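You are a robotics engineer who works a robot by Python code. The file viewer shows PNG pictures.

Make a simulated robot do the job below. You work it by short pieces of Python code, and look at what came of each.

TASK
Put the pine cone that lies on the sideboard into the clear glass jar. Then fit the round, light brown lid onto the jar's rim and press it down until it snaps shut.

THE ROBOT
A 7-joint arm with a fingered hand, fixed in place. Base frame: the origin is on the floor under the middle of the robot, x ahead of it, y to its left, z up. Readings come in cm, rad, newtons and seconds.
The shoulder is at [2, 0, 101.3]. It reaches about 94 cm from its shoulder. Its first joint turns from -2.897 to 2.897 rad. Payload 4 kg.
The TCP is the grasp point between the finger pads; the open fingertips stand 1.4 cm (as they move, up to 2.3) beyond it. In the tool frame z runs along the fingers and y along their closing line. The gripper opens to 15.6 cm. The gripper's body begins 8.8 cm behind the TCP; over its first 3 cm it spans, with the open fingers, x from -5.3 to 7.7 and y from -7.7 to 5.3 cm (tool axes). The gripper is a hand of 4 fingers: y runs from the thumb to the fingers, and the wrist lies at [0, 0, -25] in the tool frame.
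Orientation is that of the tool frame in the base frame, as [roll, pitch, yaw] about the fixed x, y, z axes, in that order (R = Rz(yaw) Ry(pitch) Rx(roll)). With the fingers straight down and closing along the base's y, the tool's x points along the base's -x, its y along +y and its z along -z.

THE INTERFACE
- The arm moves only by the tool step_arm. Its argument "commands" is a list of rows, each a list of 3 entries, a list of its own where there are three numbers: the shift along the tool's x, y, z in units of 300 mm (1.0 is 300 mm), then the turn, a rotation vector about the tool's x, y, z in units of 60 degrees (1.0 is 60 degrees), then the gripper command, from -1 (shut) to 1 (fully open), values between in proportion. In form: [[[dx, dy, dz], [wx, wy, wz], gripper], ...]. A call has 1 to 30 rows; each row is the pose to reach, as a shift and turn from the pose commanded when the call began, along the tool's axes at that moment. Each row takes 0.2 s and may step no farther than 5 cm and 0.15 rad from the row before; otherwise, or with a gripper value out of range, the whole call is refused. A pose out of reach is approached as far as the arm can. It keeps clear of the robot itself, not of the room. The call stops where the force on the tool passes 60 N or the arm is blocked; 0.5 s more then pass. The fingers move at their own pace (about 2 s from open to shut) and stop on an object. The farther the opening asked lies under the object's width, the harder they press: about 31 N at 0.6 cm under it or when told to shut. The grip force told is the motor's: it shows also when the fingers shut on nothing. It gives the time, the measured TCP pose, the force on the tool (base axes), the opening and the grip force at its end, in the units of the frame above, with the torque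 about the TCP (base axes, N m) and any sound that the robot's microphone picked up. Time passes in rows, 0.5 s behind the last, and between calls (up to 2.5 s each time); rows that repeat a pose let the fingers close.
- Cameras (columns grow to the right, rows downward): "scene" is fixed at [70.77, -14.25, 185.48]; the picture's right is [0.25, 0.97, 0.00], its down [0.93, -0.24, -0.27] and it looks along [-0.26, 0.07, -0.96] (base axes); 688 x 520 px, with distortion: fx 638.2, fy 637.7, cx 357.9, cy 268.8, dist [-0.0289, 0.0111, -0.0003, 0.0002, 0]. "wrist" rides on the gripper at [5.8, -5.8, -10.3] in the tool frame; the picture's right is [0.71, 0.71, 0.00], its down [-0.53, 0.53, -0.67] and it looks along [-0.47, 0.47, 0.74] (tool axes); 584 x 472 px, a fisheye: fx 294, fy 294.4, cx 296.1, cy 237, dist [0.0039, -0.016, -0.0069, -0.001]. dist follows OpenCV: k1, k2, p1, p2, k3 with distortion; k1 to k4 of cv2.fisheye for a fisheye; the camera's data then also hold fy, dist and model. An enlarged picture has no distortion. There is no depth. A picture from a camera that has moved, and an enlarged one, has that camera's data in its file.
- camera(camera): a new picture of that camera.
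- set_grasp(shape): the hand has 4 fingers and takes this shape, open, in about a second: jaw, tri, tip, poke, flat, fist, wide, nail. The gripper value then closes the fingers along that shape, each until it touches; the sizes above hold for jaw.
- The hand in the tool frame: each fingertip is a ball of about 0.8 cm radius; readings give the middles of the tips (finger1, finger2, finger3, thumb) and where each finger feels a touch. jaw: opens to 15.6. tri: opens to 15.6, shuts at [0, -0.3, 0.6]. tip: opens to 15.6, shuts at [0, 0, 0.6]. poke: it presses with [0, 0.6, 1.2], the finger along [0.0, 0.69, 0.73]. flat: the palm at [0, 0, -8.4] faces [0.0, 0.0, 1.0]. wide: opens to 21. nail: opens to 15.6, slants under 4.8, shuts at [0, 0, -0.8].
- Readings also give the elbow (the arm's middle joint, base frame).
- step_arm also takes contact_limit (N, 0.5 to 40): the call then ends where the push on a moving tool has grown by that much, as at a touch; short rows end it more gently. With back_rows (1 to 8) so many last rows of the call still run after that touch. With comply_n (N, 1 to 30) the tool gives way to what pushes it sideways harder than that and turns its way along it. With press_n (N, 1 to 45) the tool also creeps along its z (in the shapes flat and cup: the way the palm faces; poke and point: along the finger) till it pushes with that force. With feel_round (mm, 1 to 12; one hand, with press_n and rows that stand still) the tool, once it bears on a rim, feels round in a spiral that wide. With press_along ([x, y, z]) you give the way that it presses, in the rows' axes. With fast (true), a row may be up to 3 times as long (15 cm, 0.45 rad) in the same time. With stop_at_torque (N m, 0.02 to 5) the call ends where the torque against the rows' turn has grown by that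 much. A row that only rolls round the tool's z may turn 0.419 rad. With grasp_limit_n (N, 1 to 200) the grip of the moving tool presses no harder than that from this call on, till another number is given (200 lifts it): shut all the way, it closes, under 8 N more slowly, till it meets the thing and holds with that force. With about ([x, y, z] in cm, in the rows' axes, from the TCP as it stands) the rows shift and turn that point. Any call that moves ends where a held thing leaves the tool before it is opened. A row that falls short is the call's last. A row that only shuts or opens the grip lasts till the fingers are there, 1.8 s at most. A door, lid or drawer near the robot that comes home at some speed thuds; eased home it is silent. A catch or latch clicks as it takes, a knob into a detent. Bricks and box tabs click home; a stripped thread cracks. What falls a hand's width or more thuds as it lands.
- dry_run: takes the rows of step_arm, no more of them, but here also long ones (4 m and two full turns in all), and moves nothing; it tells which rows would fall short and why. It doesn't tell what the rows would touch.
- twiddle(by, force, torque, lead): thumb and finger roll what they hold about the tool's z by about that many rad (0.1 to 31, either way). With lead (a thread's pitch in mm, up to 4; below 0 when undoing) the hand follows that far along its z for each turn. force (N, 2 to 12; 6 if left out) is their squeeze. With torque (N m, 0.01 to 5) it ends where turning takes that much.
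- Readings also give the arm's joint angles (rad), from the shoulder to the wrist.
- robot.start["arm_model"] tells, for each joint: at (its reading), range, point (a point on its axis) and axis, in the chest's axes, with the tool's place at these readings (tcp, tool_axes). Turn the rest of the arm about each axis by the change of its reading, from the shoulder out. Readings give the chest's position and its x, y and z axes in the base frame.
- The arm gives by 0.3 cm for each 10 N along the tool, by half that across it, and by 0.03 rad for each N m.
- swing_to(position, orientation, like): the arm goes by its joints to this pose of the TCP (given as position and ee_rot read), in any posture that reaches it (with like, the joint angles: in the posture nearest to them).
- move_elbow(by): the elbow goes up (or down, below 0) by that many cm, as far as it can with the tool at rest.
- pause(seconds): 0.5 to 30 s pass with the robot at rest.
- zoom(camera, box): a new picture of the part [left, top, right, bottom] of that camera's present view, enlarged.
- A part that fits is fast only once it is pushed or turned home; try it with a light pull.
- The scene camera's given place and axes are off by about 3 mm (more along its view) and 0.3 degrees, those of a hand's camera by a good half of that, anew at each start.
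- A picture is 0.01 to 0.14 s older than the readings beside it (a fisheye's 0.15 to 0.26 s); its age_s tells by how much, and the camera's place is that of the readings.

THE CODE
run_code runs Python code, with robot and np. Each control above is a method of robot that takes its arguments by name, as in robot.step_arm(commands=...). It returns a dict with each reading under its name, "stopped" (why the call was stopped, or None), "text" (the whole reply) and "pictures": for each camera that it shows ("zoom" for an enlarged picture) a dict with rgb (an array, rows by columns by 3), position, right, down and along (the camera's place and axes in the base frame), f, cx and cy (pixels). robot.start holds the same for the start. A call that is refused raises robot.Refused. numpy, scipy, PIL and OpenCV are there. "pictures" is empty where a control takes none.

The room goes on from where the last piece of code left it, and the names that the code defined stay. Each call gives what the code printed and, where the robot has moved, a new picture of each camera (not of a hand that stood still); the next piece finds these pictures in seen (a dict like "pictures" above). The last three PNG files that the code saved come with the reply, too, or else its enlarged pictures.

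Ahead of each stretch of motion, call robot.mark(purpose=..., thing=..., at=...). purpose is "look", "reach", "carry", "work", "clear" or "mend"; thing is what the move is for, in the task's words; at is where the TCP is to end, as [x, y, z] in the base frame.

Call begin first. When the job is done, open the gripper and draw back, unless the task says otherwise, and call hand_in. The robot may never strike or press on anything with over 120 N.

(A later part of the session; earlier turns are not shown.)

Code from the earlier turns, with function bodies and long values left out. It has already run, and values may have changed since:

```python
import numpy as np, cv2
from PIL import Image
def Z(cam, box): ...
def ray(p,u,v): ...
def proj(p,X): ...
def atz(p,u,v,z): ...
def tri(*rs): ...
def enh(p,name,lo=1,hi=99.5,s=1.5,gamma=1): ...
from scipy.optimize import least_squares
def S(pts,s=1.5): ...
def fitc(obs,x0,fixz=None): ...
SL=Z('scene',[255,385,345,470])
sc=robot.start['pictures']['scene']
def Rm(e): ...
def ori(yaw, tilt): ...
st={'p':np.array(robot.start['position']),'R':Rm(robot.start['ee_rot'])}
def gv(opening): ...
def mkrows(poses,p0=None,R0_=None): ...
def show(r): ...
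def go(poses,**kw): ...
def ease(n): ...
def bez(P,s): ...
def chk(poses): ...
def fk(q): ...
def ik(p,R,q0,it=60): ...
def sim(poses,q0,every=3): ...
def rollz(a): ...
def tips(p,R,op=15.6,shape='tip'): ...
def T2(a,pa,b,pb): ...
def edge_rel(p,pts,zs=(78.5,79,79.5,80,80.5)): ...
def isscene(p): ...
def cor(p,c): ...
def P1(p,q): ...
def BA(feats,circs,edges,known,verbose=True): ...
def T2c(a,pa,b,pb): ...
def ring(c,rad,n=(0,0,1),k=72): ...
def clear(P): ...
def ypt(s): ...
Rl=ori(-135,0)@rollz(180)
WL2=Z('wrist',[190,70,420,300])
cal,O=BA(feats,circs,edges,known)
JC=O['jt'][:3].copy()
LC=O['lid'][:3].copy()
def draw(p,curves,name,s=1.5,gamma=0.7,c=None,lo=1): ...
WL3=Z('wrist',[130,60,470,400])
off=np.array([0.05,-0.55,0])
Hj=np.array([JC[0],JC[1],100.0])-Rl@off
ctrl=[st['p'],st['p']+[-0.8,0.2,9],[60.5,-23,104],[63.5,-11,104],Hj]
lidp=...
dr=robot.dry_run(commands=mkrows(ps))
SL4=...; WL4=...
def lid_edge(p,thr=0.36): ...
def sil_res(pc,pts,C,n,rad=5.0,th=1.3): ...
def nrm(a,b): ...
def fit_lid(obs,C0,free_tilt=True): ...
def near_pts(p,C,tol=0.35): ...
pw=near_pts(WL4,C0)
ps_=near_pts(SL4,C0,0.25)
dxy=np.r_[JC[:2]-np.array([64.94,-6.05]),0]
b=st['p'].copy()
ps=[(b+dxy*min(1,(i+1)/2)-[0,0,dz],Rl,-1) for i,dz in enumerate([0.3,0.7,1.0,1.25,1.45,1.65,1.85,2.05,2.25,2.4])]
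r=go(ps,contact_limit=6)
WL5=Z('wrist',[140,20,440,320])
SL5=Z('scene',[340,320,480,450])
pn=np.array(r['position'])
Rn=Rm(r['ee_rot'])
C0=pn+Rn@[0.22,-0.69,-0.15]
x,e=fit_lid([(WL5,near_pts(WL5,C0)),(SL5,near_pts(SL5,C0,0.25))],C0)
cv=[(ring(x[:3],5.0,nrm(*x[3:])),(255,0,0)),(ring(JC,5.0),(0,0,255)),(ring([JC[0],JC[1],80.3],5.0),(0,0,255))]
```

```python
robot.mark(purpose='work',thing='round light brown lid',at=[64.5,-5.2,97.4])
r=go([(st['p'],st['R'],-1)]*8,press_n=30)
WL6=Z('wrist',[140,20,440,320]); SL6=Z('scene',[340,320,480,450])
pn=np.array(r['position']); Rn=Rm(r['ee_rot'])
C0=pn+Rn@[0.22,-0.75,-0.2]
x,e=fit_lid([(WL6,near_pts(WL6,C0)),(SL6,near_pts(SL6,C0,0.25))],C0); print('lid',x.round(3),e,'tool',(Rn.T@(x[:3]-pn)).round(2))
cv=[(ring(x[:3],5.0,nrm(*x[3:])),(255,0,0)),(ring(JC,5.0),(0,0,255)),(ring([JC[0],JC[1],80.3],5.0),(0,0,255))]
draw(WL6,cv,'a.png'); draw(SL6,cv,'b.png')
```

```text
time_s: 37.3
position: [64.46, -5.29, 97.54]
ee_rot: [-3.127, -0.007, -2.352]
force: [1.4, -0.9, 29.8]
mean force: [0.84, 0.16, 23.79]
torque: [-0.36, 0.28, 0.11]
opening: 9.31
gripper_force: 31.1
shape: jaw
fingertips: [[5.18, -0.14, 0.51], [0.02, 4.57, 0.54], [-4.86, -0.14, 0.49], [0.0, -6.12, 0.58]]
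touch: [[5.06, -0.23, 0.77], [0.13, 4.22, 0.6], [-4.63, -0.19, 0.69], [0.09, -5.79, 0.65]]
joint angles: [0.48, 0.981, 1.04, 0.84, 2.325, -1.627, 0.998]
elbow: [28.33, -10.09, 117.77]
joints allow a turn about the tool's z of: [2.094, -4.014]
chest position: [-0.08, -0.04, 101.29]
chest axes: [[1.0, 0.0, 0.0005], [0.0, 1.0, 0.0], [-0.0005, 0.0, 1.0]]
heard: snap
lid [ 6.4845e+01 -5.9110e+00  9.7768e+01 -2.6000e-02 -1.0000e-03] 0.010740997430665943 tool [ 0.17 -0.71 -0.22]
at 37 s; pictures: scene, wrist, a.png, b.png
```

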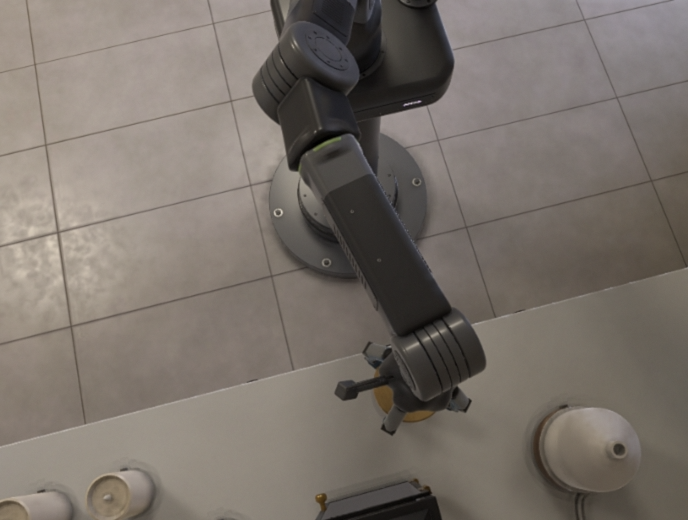

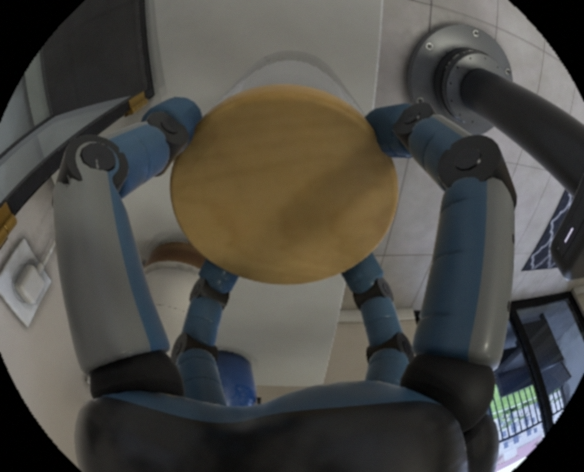

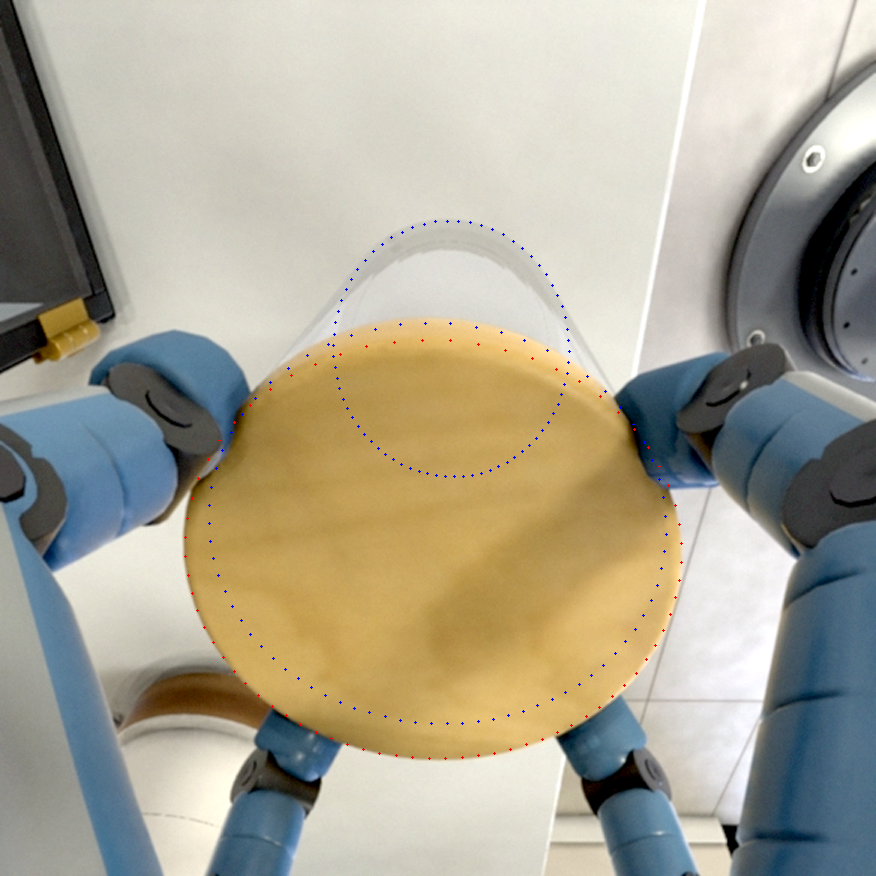

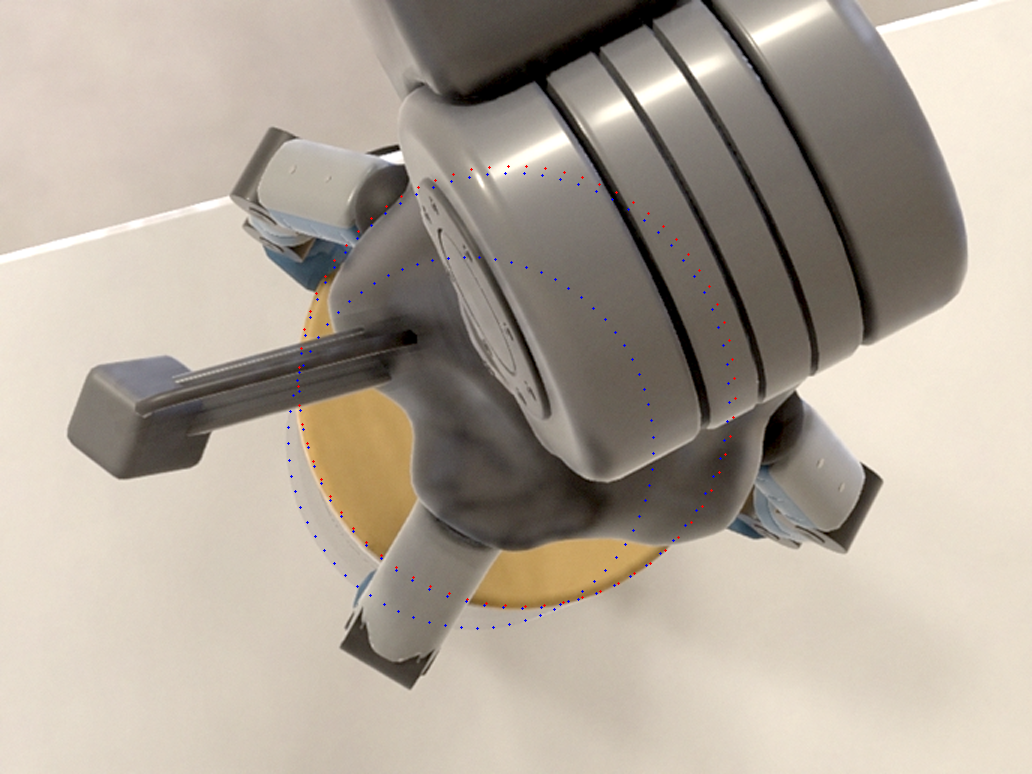

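```python
st['p']=np.array(r['position']); st['R']=Rm(r['ee_rot'])
b=st['p'].copy()
r=go([(b+[0,0,dz],st['R'],-1) for dz in (0.45,0.85,1.1,1.1,1.1)])
```

```text
time_s: 38.4
position: [64.46, -5.36, 97.6]
ee_rot: [-3.133, -0.005, -2.355]
force: [0.5, -1.2, 10.2]
mean force: [0.01, -0.87, 9.15]
torque: [-0.16, 0.07, 0.06]
opening: 9.31
gripper_force: 30.7
shape: jaw
fingertips: [[5.26, -0.11, 0.55], [0.02, 4.57, 0.54], [-4.82, -0.15, 0.44], [0.0, -6.12, 0.58]]
touch: [[5.15, -0.16, 0.56], [-0.01, 4.21, 0.45], [-4.67, -0.16, 0.58], [0.1, -5.82, 0.58]]
joint angles: [0.476, 0.984, 1.04, 0.827, 2.328, -1.634, 0.995]
elbow: [28.41, -10.23, 117.85]
joints allow a turn about the tool's z of: [2.094, -4.014]
chest position: [-0.05, -0.04, 101.29]
chest axes: [[1.0, 0.0, 0.0002], [0.0, 1.0, 0.0], [-0.0002, 0.0, 1.0]]
heard: pop
at 38 s; pictures: scene, wrist
```

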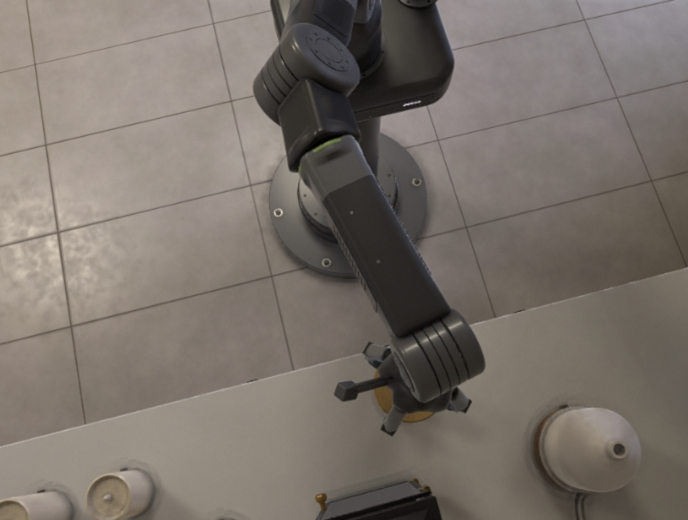

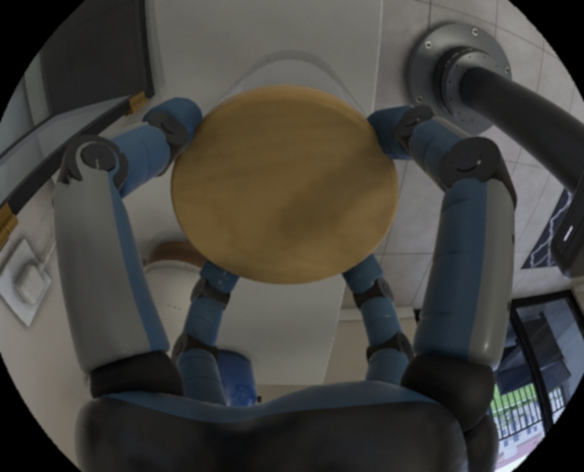

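```python
WL7=Z('wrist',[140,20,440,320]); SL7=Z('scene',[340,320,480,450])
pn=np.array(r['position']); Rn=Rm(r['ee_rot'])
C0=pn+Rn@[0.2,-0.72,-0.2]
x,e=fit_lid([(WL7,near_pts(WL7,C0)),(SL7,near_pts(SL7,C0,0.25))],C0); print('lid',x.round(3),e,'tool',(Rn.T@(x[:3]-pn)).round(2))
print('tips',(np.array(r['fingertips'])@Rn.T+pn).round(2))
print('touch',(np.array(r['touch'],float)@Rn.T+pn).round(2))
cv=[(ring(x[:3],5.0,nrm(*x[3:])),(255,0,0)),(ring(JC,5.0),(0,0,255)),(ring([JC[0],JC[1],80.3],5.0),(0,0,255))]
draw(WL7,cv,'a.png'); enh(Z('wrist',[330,70,440,180]),'b.png',gamma=0.7)
```

```text
lid [ 6.4875e+01 -5.9670e+00  9.7713e+01 -4.5000e-02 -1.7000e-02] 0.026452719995735455 tool [ 0.14 -0.72 -0.11]
tips [[60.82 -9.17 97.08]
 [61.21 -2.15 97.02]
 [67.97 -2.06 97.14]
 [68.79 -9.69 97.07]]
touch [[60.94 -9.12 97.07]
 [61.49 -2.38 97.11]
 [67.87 -2.17 97.  ]
 [68.51 -9.55 97.07]]
at 38 s; pictures: a.png, b.png
```

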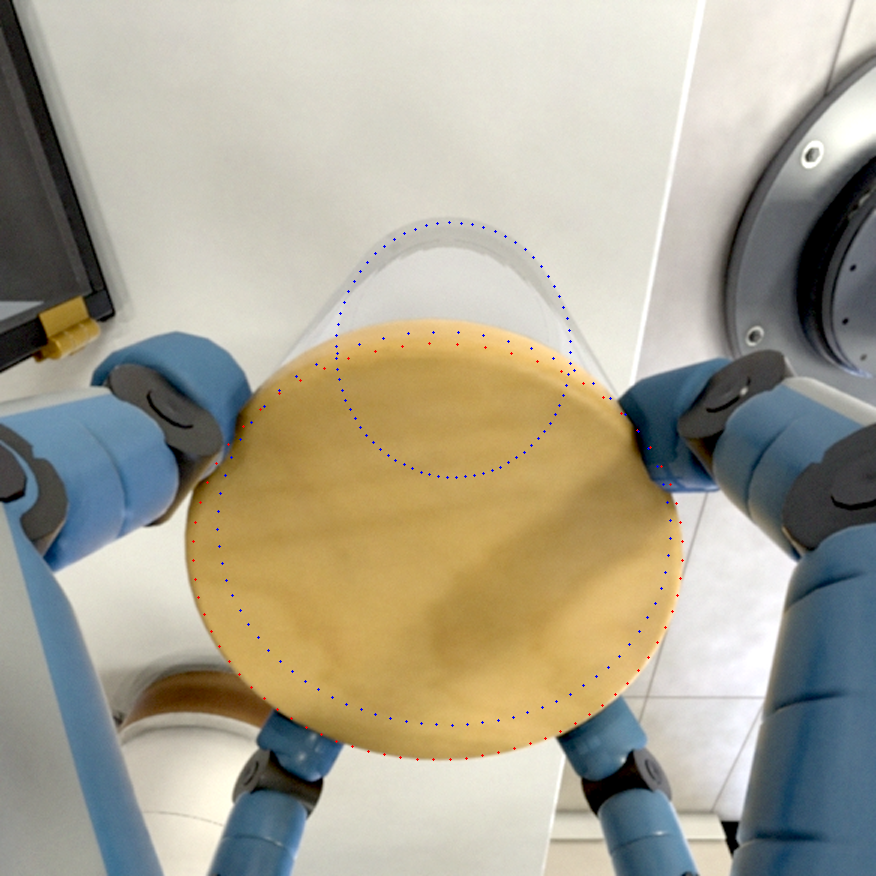

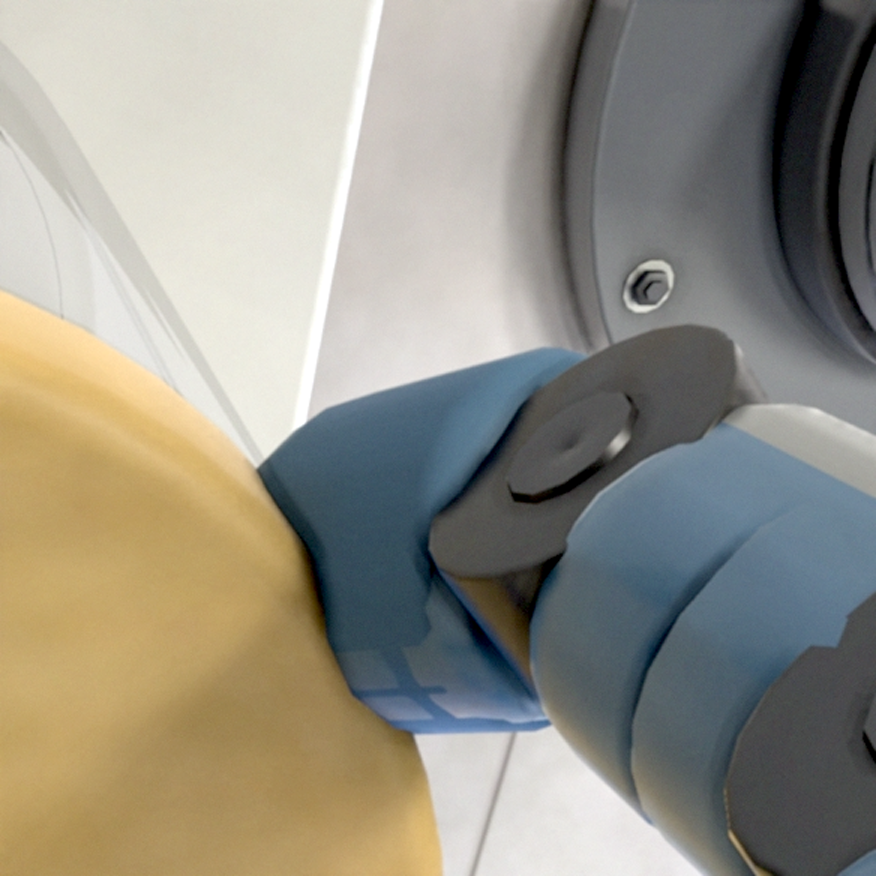

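```python
robot.mark(purpose='mend',thing='round light brown lid',at=[64.85,-5.87,99.2])
st['p']=np.array(r['position']); st['R']=Rm(r['ee_rot'])
b=st['p'].copy()
r=go([(b+[0,0,0.2],st['R'],gv(12.5)),(b+[0,0,0.2],st['R'],gv(12.5))])
st['p']=np.array(r['position']); st['R']=Rm(r['ee_rot'])
if r['opening']>11.5:
    b=st['p'].copy(); top=np.array([JC[0],JC[1],100.7])
    ps=[(b+[0,0,0.8],Rl,gv(12.5)),(b+(top-b)*[0.4,0.4,0.7],Rl,gv(12.5)),(b+(top-b)*[0.8,0.8,0.95],Rl,gv(12.5)),(top,Rl,gv(11)),(top,Rl,gv(0.3)),(top,Rl,gv(0.3))]
    r=go(ps)
    WL8=Z('wrist',[140,20,440,320]); SL8=Z('scene',[340,320,480,450])
    C0=np.array([JC[0],JC[1],97.8])
    x,e=fit_lid([(WL8,near_pts(WL8,C0)),(SL8,near_pts(SL8,C0,0.25))],C0); print('lid',x.round(3),e)
    cv=[(ring(x[:3],5.0,nrm(*x[3:])),(255,0,0)),(ring(JC,5.0),(0,0,255)),(ring([JC[0],JC[1],80.3],5.0),(0,0,255))]
    draw(WL8,cv,'a.png'); draw(SL8,cv,'b.png')
```

```text
time_s: 39.4
position: [64.55, -5.15, 97.41]
ee_rot: [-3.137, -0.001, -2.354]
force: [1.1, 0.2, 1.0]
torque: [-0.04, -0.04, 0.01]
opening: 10.42
gripper_force: 0.1
shape: jaw
fingertips: [[6.14, -0.06, 0.64], [-0.02, 5.6, 0.61], [-5.8, -0.09, 0.66], [-0.03, -7.0, 0.56]]
joint angles: [0.478, 0.988, 1.04, 0.829, 2.332, -1.63, 0.997]
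elbow: [28.25, -10.12, 117.88]
joints allow a turn about the tool's z of: [2.094, -4.014]
chest position: [-0.03, -0.04, 101.29]
chest axes: [[1.0, 0.0, 0.0], [0.0, 1.0, 0.0], [0.0, 0.0, 1.0]]
heard: snap
at 39 s; pictures: scene, wrist
```

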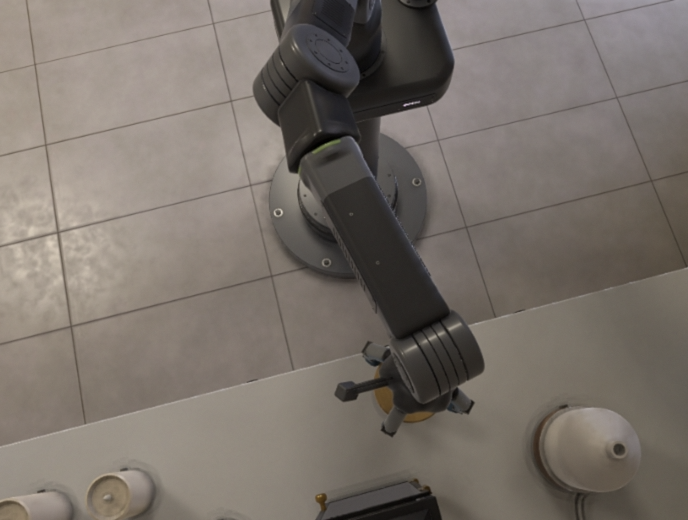

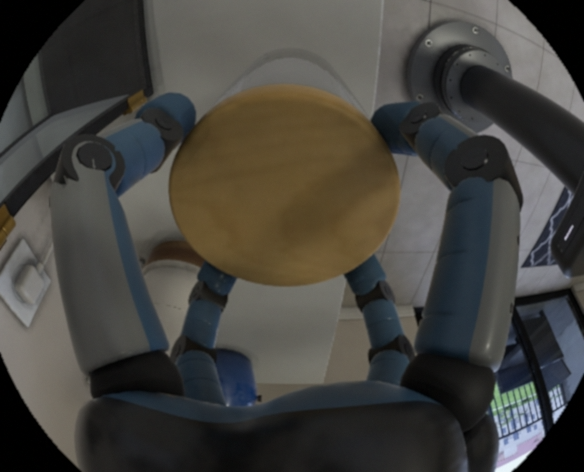

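```python
b=st['p'].copy(); top=np.array([JC[0],JC[1],100.7])
ps=[(b,Rl,gv(12.5)),(b+[0,0,0.8],Rl,gv(12.5)),(b+(top-b)*[0.4,0.4,0.7],Rl,gv(12.5)),(b+(top-b)*[0.8,0.8,0.95],Rl,gv(12.5)),(top,Rl,gv(11)),(top,Rl,gv(0.3)),(top,Rl,gv(0.3))]
r=go(ps)
WL8=Z('wrist',[140,20,440,320]); SL8=Z('scene',[340,320,480,450])
C0=np.array([JC[0],JC[1],97.8])
x,e=fit_lid([(WL8,near_pts(WL8,C0)),(SL8,near_pts(SL8,C0,0.25))],C0); print('lid',x.round(3),e)
cv=[(ring(x[:3],5.0,nrm(*x[3:])),(255,0,0)),(ring(JC,5.0),(0,0,255)),(ring([JC[0],JC[1],80.3],5.0),(0,0,255))]
draw(WL8,cv,'a.png'); draw(SL8,cv,'b.png')
```

```text
time_s: 46.3
position: [64.84, -5.8, 100.59]
ee_rot: [3.138, -0.002, -2.354]
force: [0.0, -0.5, 0.2]
mean force: [0.12, 0.01, 0.12]
torque: [-0.04, 0.02, 0.0]
opening: 0.0
gripper_force: 30.7
shape: jaw
fingertips: [[0.51, 0.11, 0.69], [-0.02, 0.78, 0.66], [-0.5, -0.01, 0.65], [-0.03, -0.75, 0.58]]
joint angles: [0.414, 1.002, 1.031, 0.661, 2.321, -1.737, 0.932]
elbow: [29.23, -8.65, 117.46]
joints allow a turn about the tool's z of: [2.094, -4.014]
chest position: [-0.03, -0.04, 101.29]
chest axes: [[1.0, 0.0, 0.0], [0.0, 1.0, 0.0], [0.0, 0.0, 1.0]]
lid [ 6.4917e+01 -5.9270e+00  9.7795e+01 -0.0000e+00 -2.7000e-02] 0.010489425694966897
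at 46 s; pictures: scene, wrist, a.png, b.png
```

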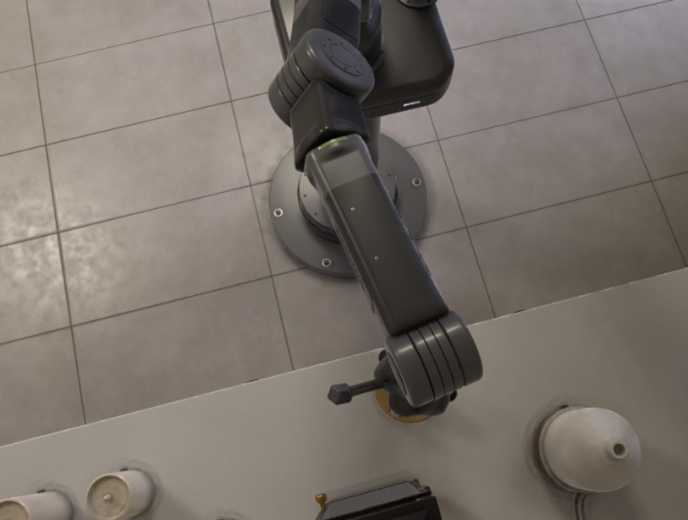

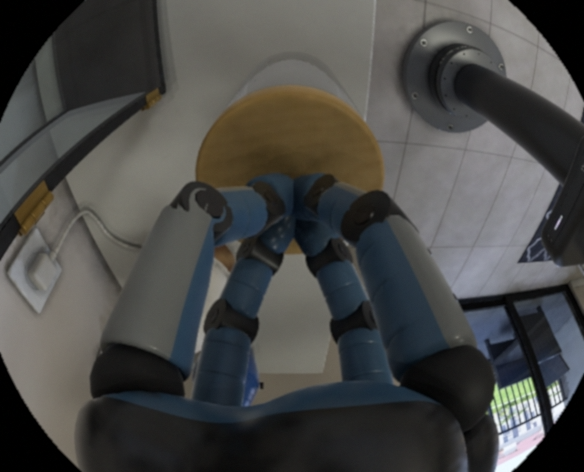

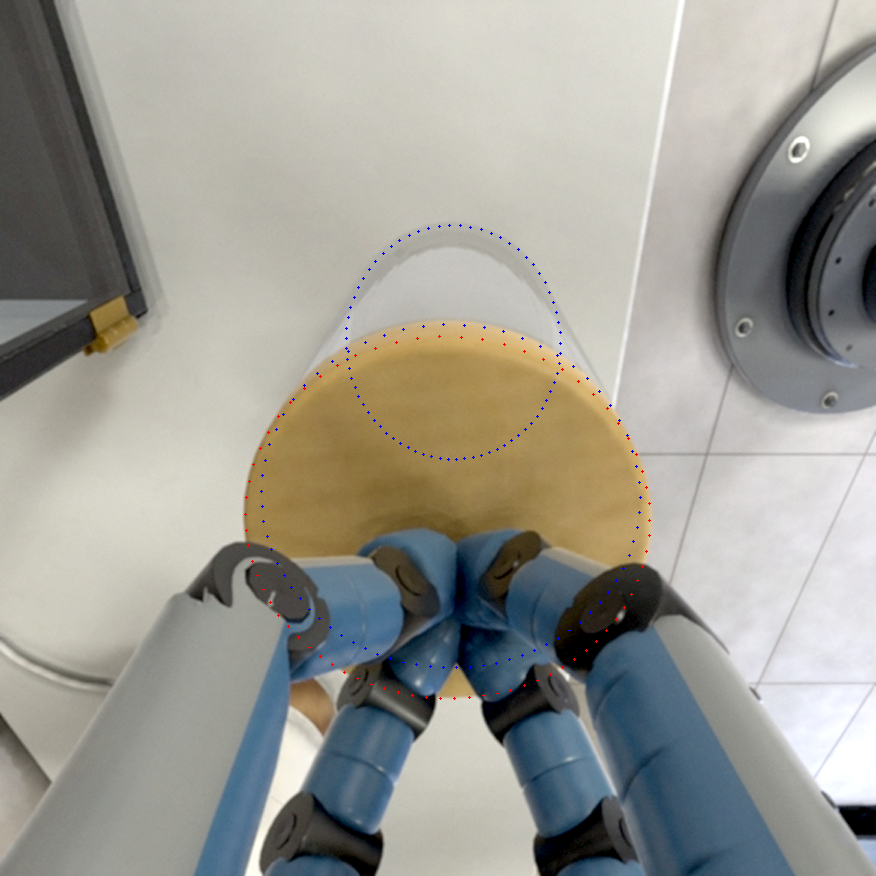

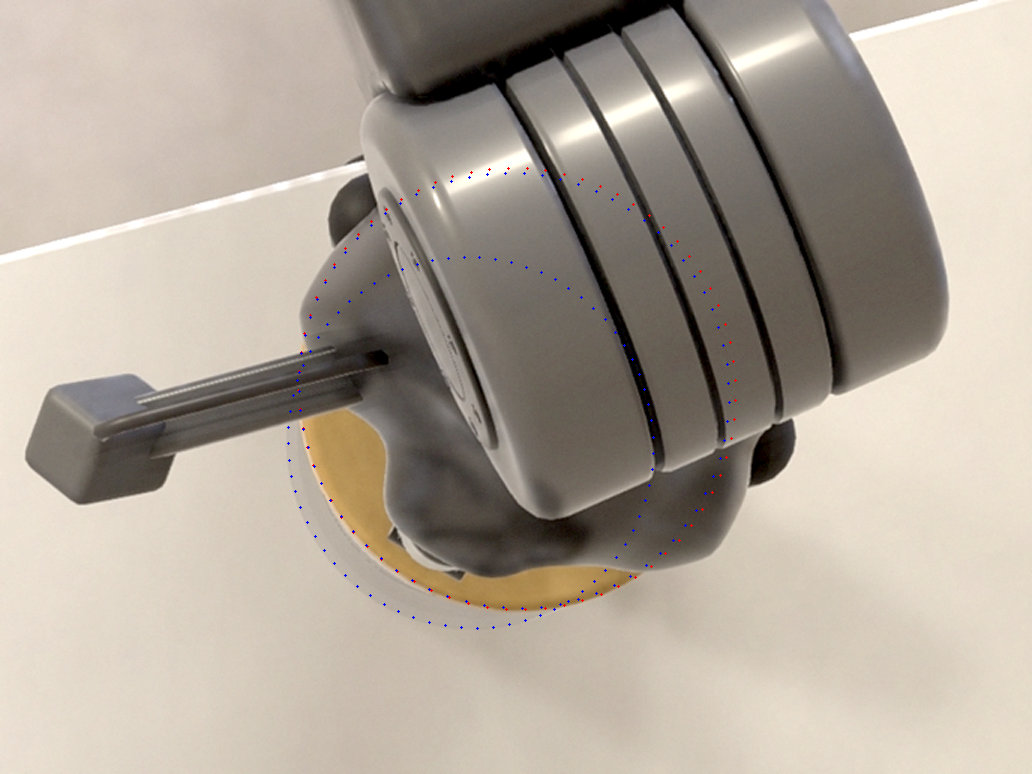

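```python
robot.mark(purpose='work',thing='round light brown lid',at=[64.85,-5.87,99.2])
b=st['p'].copy()
r=go([(b-[0,0,dz],Rl,gv(0.3)) for dz in (0.4,0.8,1.1,1.3)]+[(b-[0,0,1.3],Rl,gv(0.3))]*0,contact_limit=5)
if r['stopped'] is None: 
    st['p']=np.array(r['position']); st['R']=Rm(r['ee_rot'])
r=go([(st['p'],st['R'],gv(0.3))]*8,press_n=30)
```

```text
time_s: 47.7
position: [64.91, -5.83, 99.67]
ee_rot: [3.138, -0.002, -2.354]
force: [-0.8, 0.4, 0.9]
torque: [0.01, -0.03, 0.02]
opening: 0.0
gripper_force: 30.8
shape: jaw
fingertips: [[0.46, 0.0, 0.77], [0.01, 0.74, 0.79], [-0.5, -0.01, 0.65], [-0.03, -0.75, 0.58]]
joint angles: [0.429, 1.002, 1.033, 0.698, 2.325, -1.712, 0.944]
elbow: [29.09, -8.99, 117.43]
joints allow a turn about the tool's z of: [2.094, -4.014]
chest position: [-0.03, -0.04, 101.29]
chest axes: [[1.0, 0.0, 0.0], [0.0, 1.0, 0.0], [0.0, 0.0, 1.0]]
stopped in row 4: the force on the tool changed by as much as was asked; the commanded pose now lies on the row's line, as far along as the tool got
time_s: 49.5
position: [64.89, -5.81, 99.62]
ee_rot: [3.14, 0.004, -2.357]
force: [-0.5, 0.5, 29.4]
mean force: [-0.55, 0.66, 23.0]
torque: [0.04, 0.04, 0.0]
opening: 0.0
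gripper_force: 30.3
shape: jaw
fingertips: [[0.46, 0.0, 0.77], [0.01, 0.74, 0.79], [-0.5, -0.01, 0.65], [0.01, -0.8, 0.56]]
joint angles: [0.442, 0.995, 1.038, 0.719, 2.328, -1.696, 0.953]
elbow: [29.06, -9.35, 117.5]
joints allow a turn about the tool's z of: [2.094, -4.014]
chest position: [-0.08, -0.03, 101.29]
chest axes: [[1.0, 0.0, 0.0006], [0.0, 1.0, -0.0001], [-0.0006, 0.0001, 1.0]]
at 50 s; pictures: scene, wrist
```

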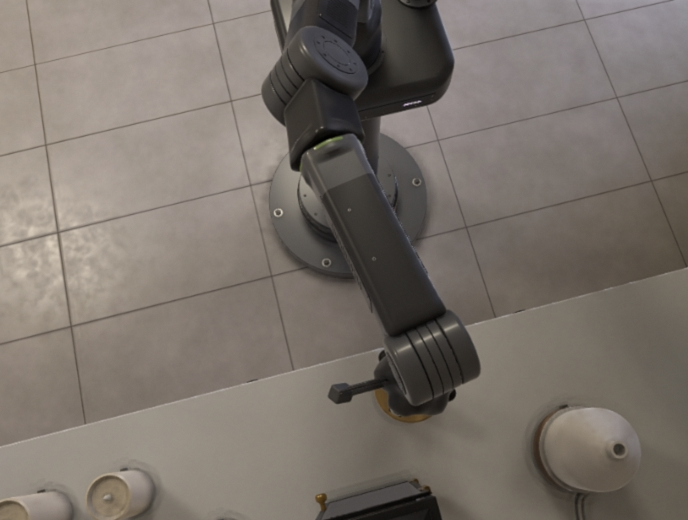

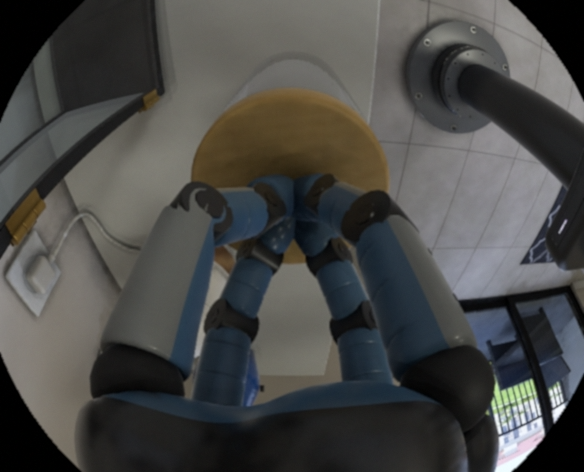

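```python
st['p']=np.array(r['position']); st['R']=Rm(r['ee_rot'])
b=st['p'].copy(); end=np.array([50,-19,107.5])
robot.mark(purpose='clear',thing='round light brown lid',at=(end-[0,0,1.4]).tolist())
ps=[]
for s in ease(14):
    p=bez([b,b+[0,0,6],b+[-1,-0.5,8],b+[-7,-6,8.5],end],s)
    ps.append((p,st['R'],gv(0.3+15.3*np.clip((s-0.2)/0.55,0,1))))
chk(ps); print([(p.round(1).tolist(),round((g+1)*7.8,1)) for p,R,g in ps[:7]])
dr=robot.dry_run(commands=mkrows(ps)); print(dr['text'])
if 'every row is in reach' in dr['text']:
    r=go(ps)
    SF=Z('scene',[355,335,465,430]); 
    uv=proj(cor(seen['wrist'],cal),[JC])
```

```text
14 rows; max step 3.33 0.0
[([64.9, -5.8, 99.9], 0.3), ([64.9, -5.8, 100.9], 0.3), ([64.8, -5.9, 102.2], 0.3), ([64.5, -6.1, 103.8], 0.7), ([63.9, -6.6, 105.0], 3.3), ([63.0, -7.3, 106.0], 6.0), ([61.8, -8.3, 106.7], 8.6)]
every row is in reach
fingertips at the last pose, as now bent (base frame): [[49.6, -19.4, 105.4], [49.4, -18.5, 105.4], [50.4, -18.6, 105.4], [50.5, -19.6, 105.5]]
time_s: 52.9
position: [49.9, -19.2, 106.07]
ee_rot: [3.137, -0.003, -2.356]
force: [-0.6, 0.5, -0.6]
torque: [-0.01, 0.0, -0.01]
opening: 14.68
gripper_force: 0.0
shape: jaw
fingertips: [[8.55, -0.06, 0.62], [0.0, 8.65, 0.59], [-8.6, 0.01, 0.58], [0.01, -8.58, 0.59]]
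joint angles: [1.138, 0.637, 1.23, 1.288, 2.546, -1.611, 0.778]
elbow: [13.75, -17.02, 126.85]
joints allow a turn about the tool's z of: [2.269, -4.014]
chest position: [-0.03, -0.04, 101.29]
chest axes: [[1.0, 0.0, 0.0], [0.0, 1.0, 0.0], [0.0, 0.0, 1.0]]
at 53 s; pictures: scene, wrist, 094_zoom.png
```

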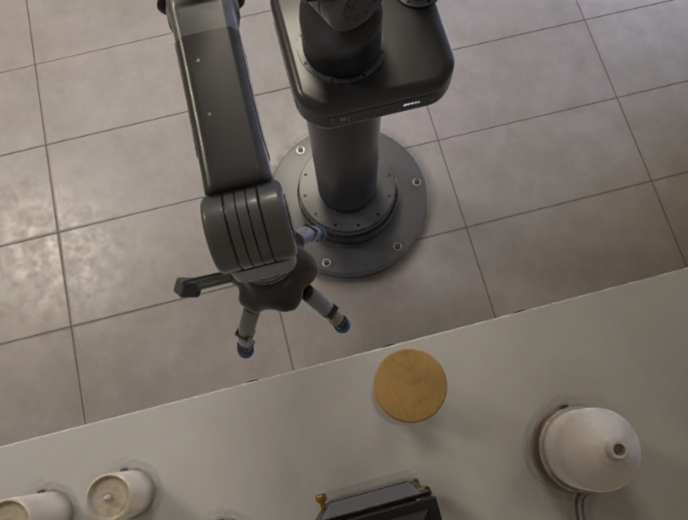

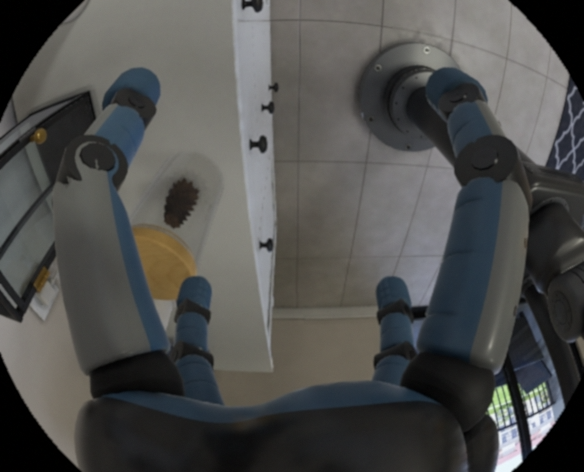

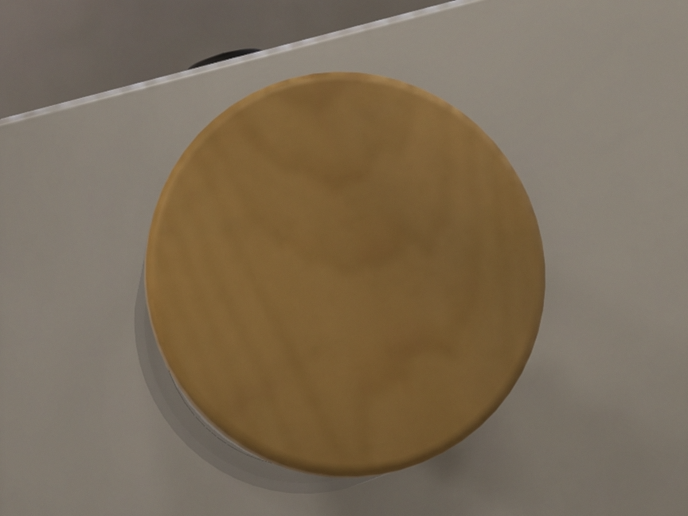

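```python
WF=Z('wrist',[120,145,240,305]); WF2=Z('wrist',[130,210,210,290])
C0=np.array([JC[0],JC[1],97.8])
x,e=fit_lid([(SF,near_pts(SF,C0)),(WF2,near_pts(WF2,C0,0.25))],C0); print('lid',x.round(3),e,'jar',JC.round(2))
enh(WF,'a.png',gamma=0.9)
draw(WF2,[(ring(JC,5.0),(0,0,255)),(ring(C0,5.0),(255,0,0))],'b.png',gamma=0.9)
f=robot.camera(camera='scene')['pictures']['scene']['rgb']
Image.fromarray(np.vstack([sc['rgb'][290:],f[290:]])).save('c.png')
```

```text
lid [ 6.4917e+01 -5.8880e+00  9.7742e+01 -7.0000e-03  2.7000e-02] 0.012219780147797722 jar [64.85 -5.87 96.48]
at 53 s; pictures: a.png, b.png, c.png
```

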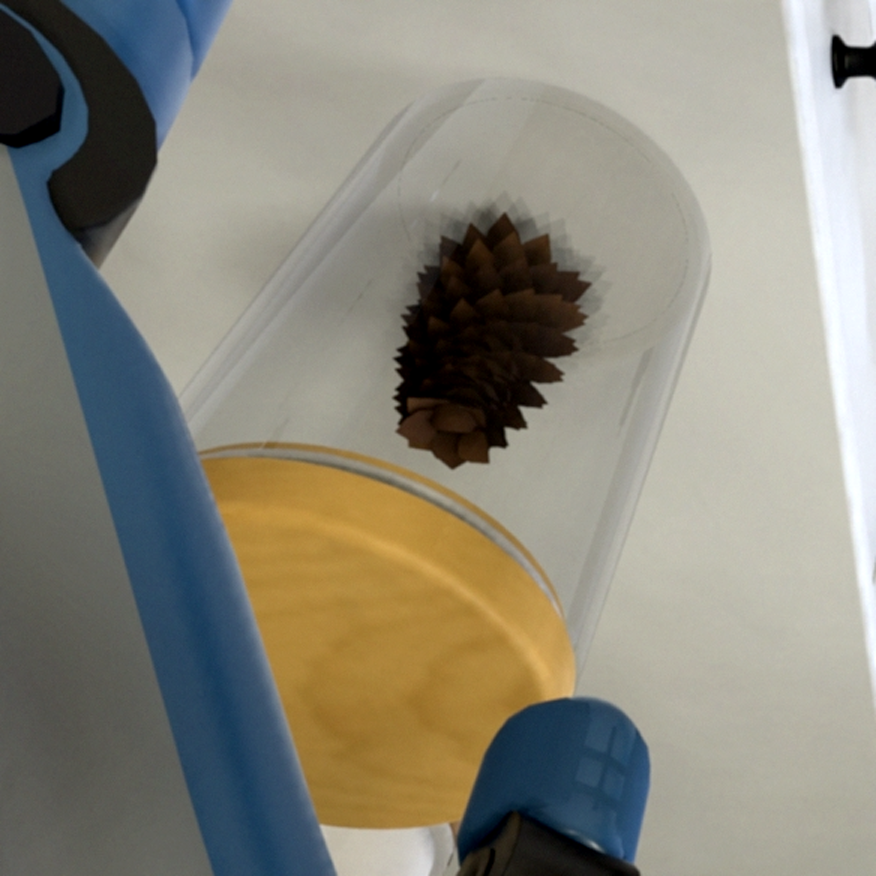

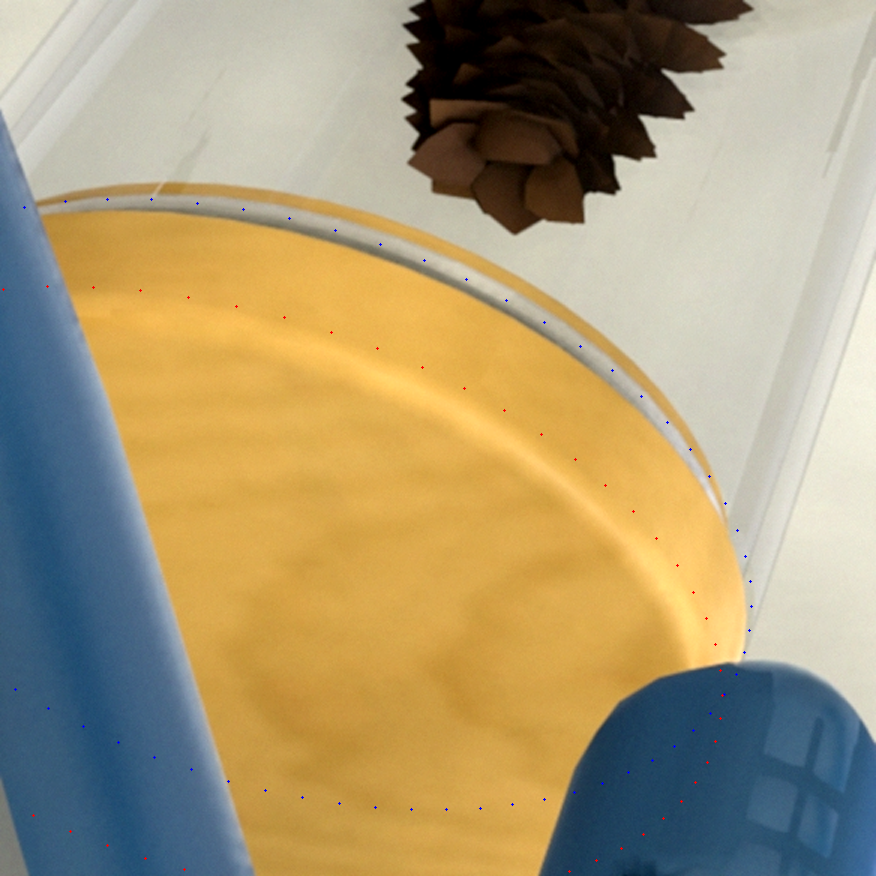

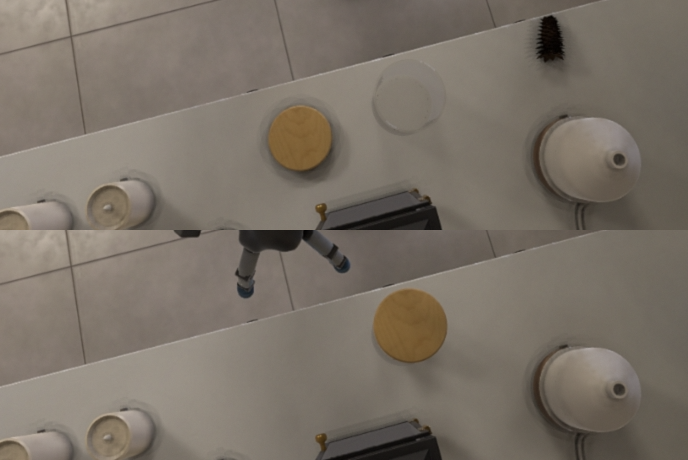

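Request:
hand_in()

```text
Handed in.
```

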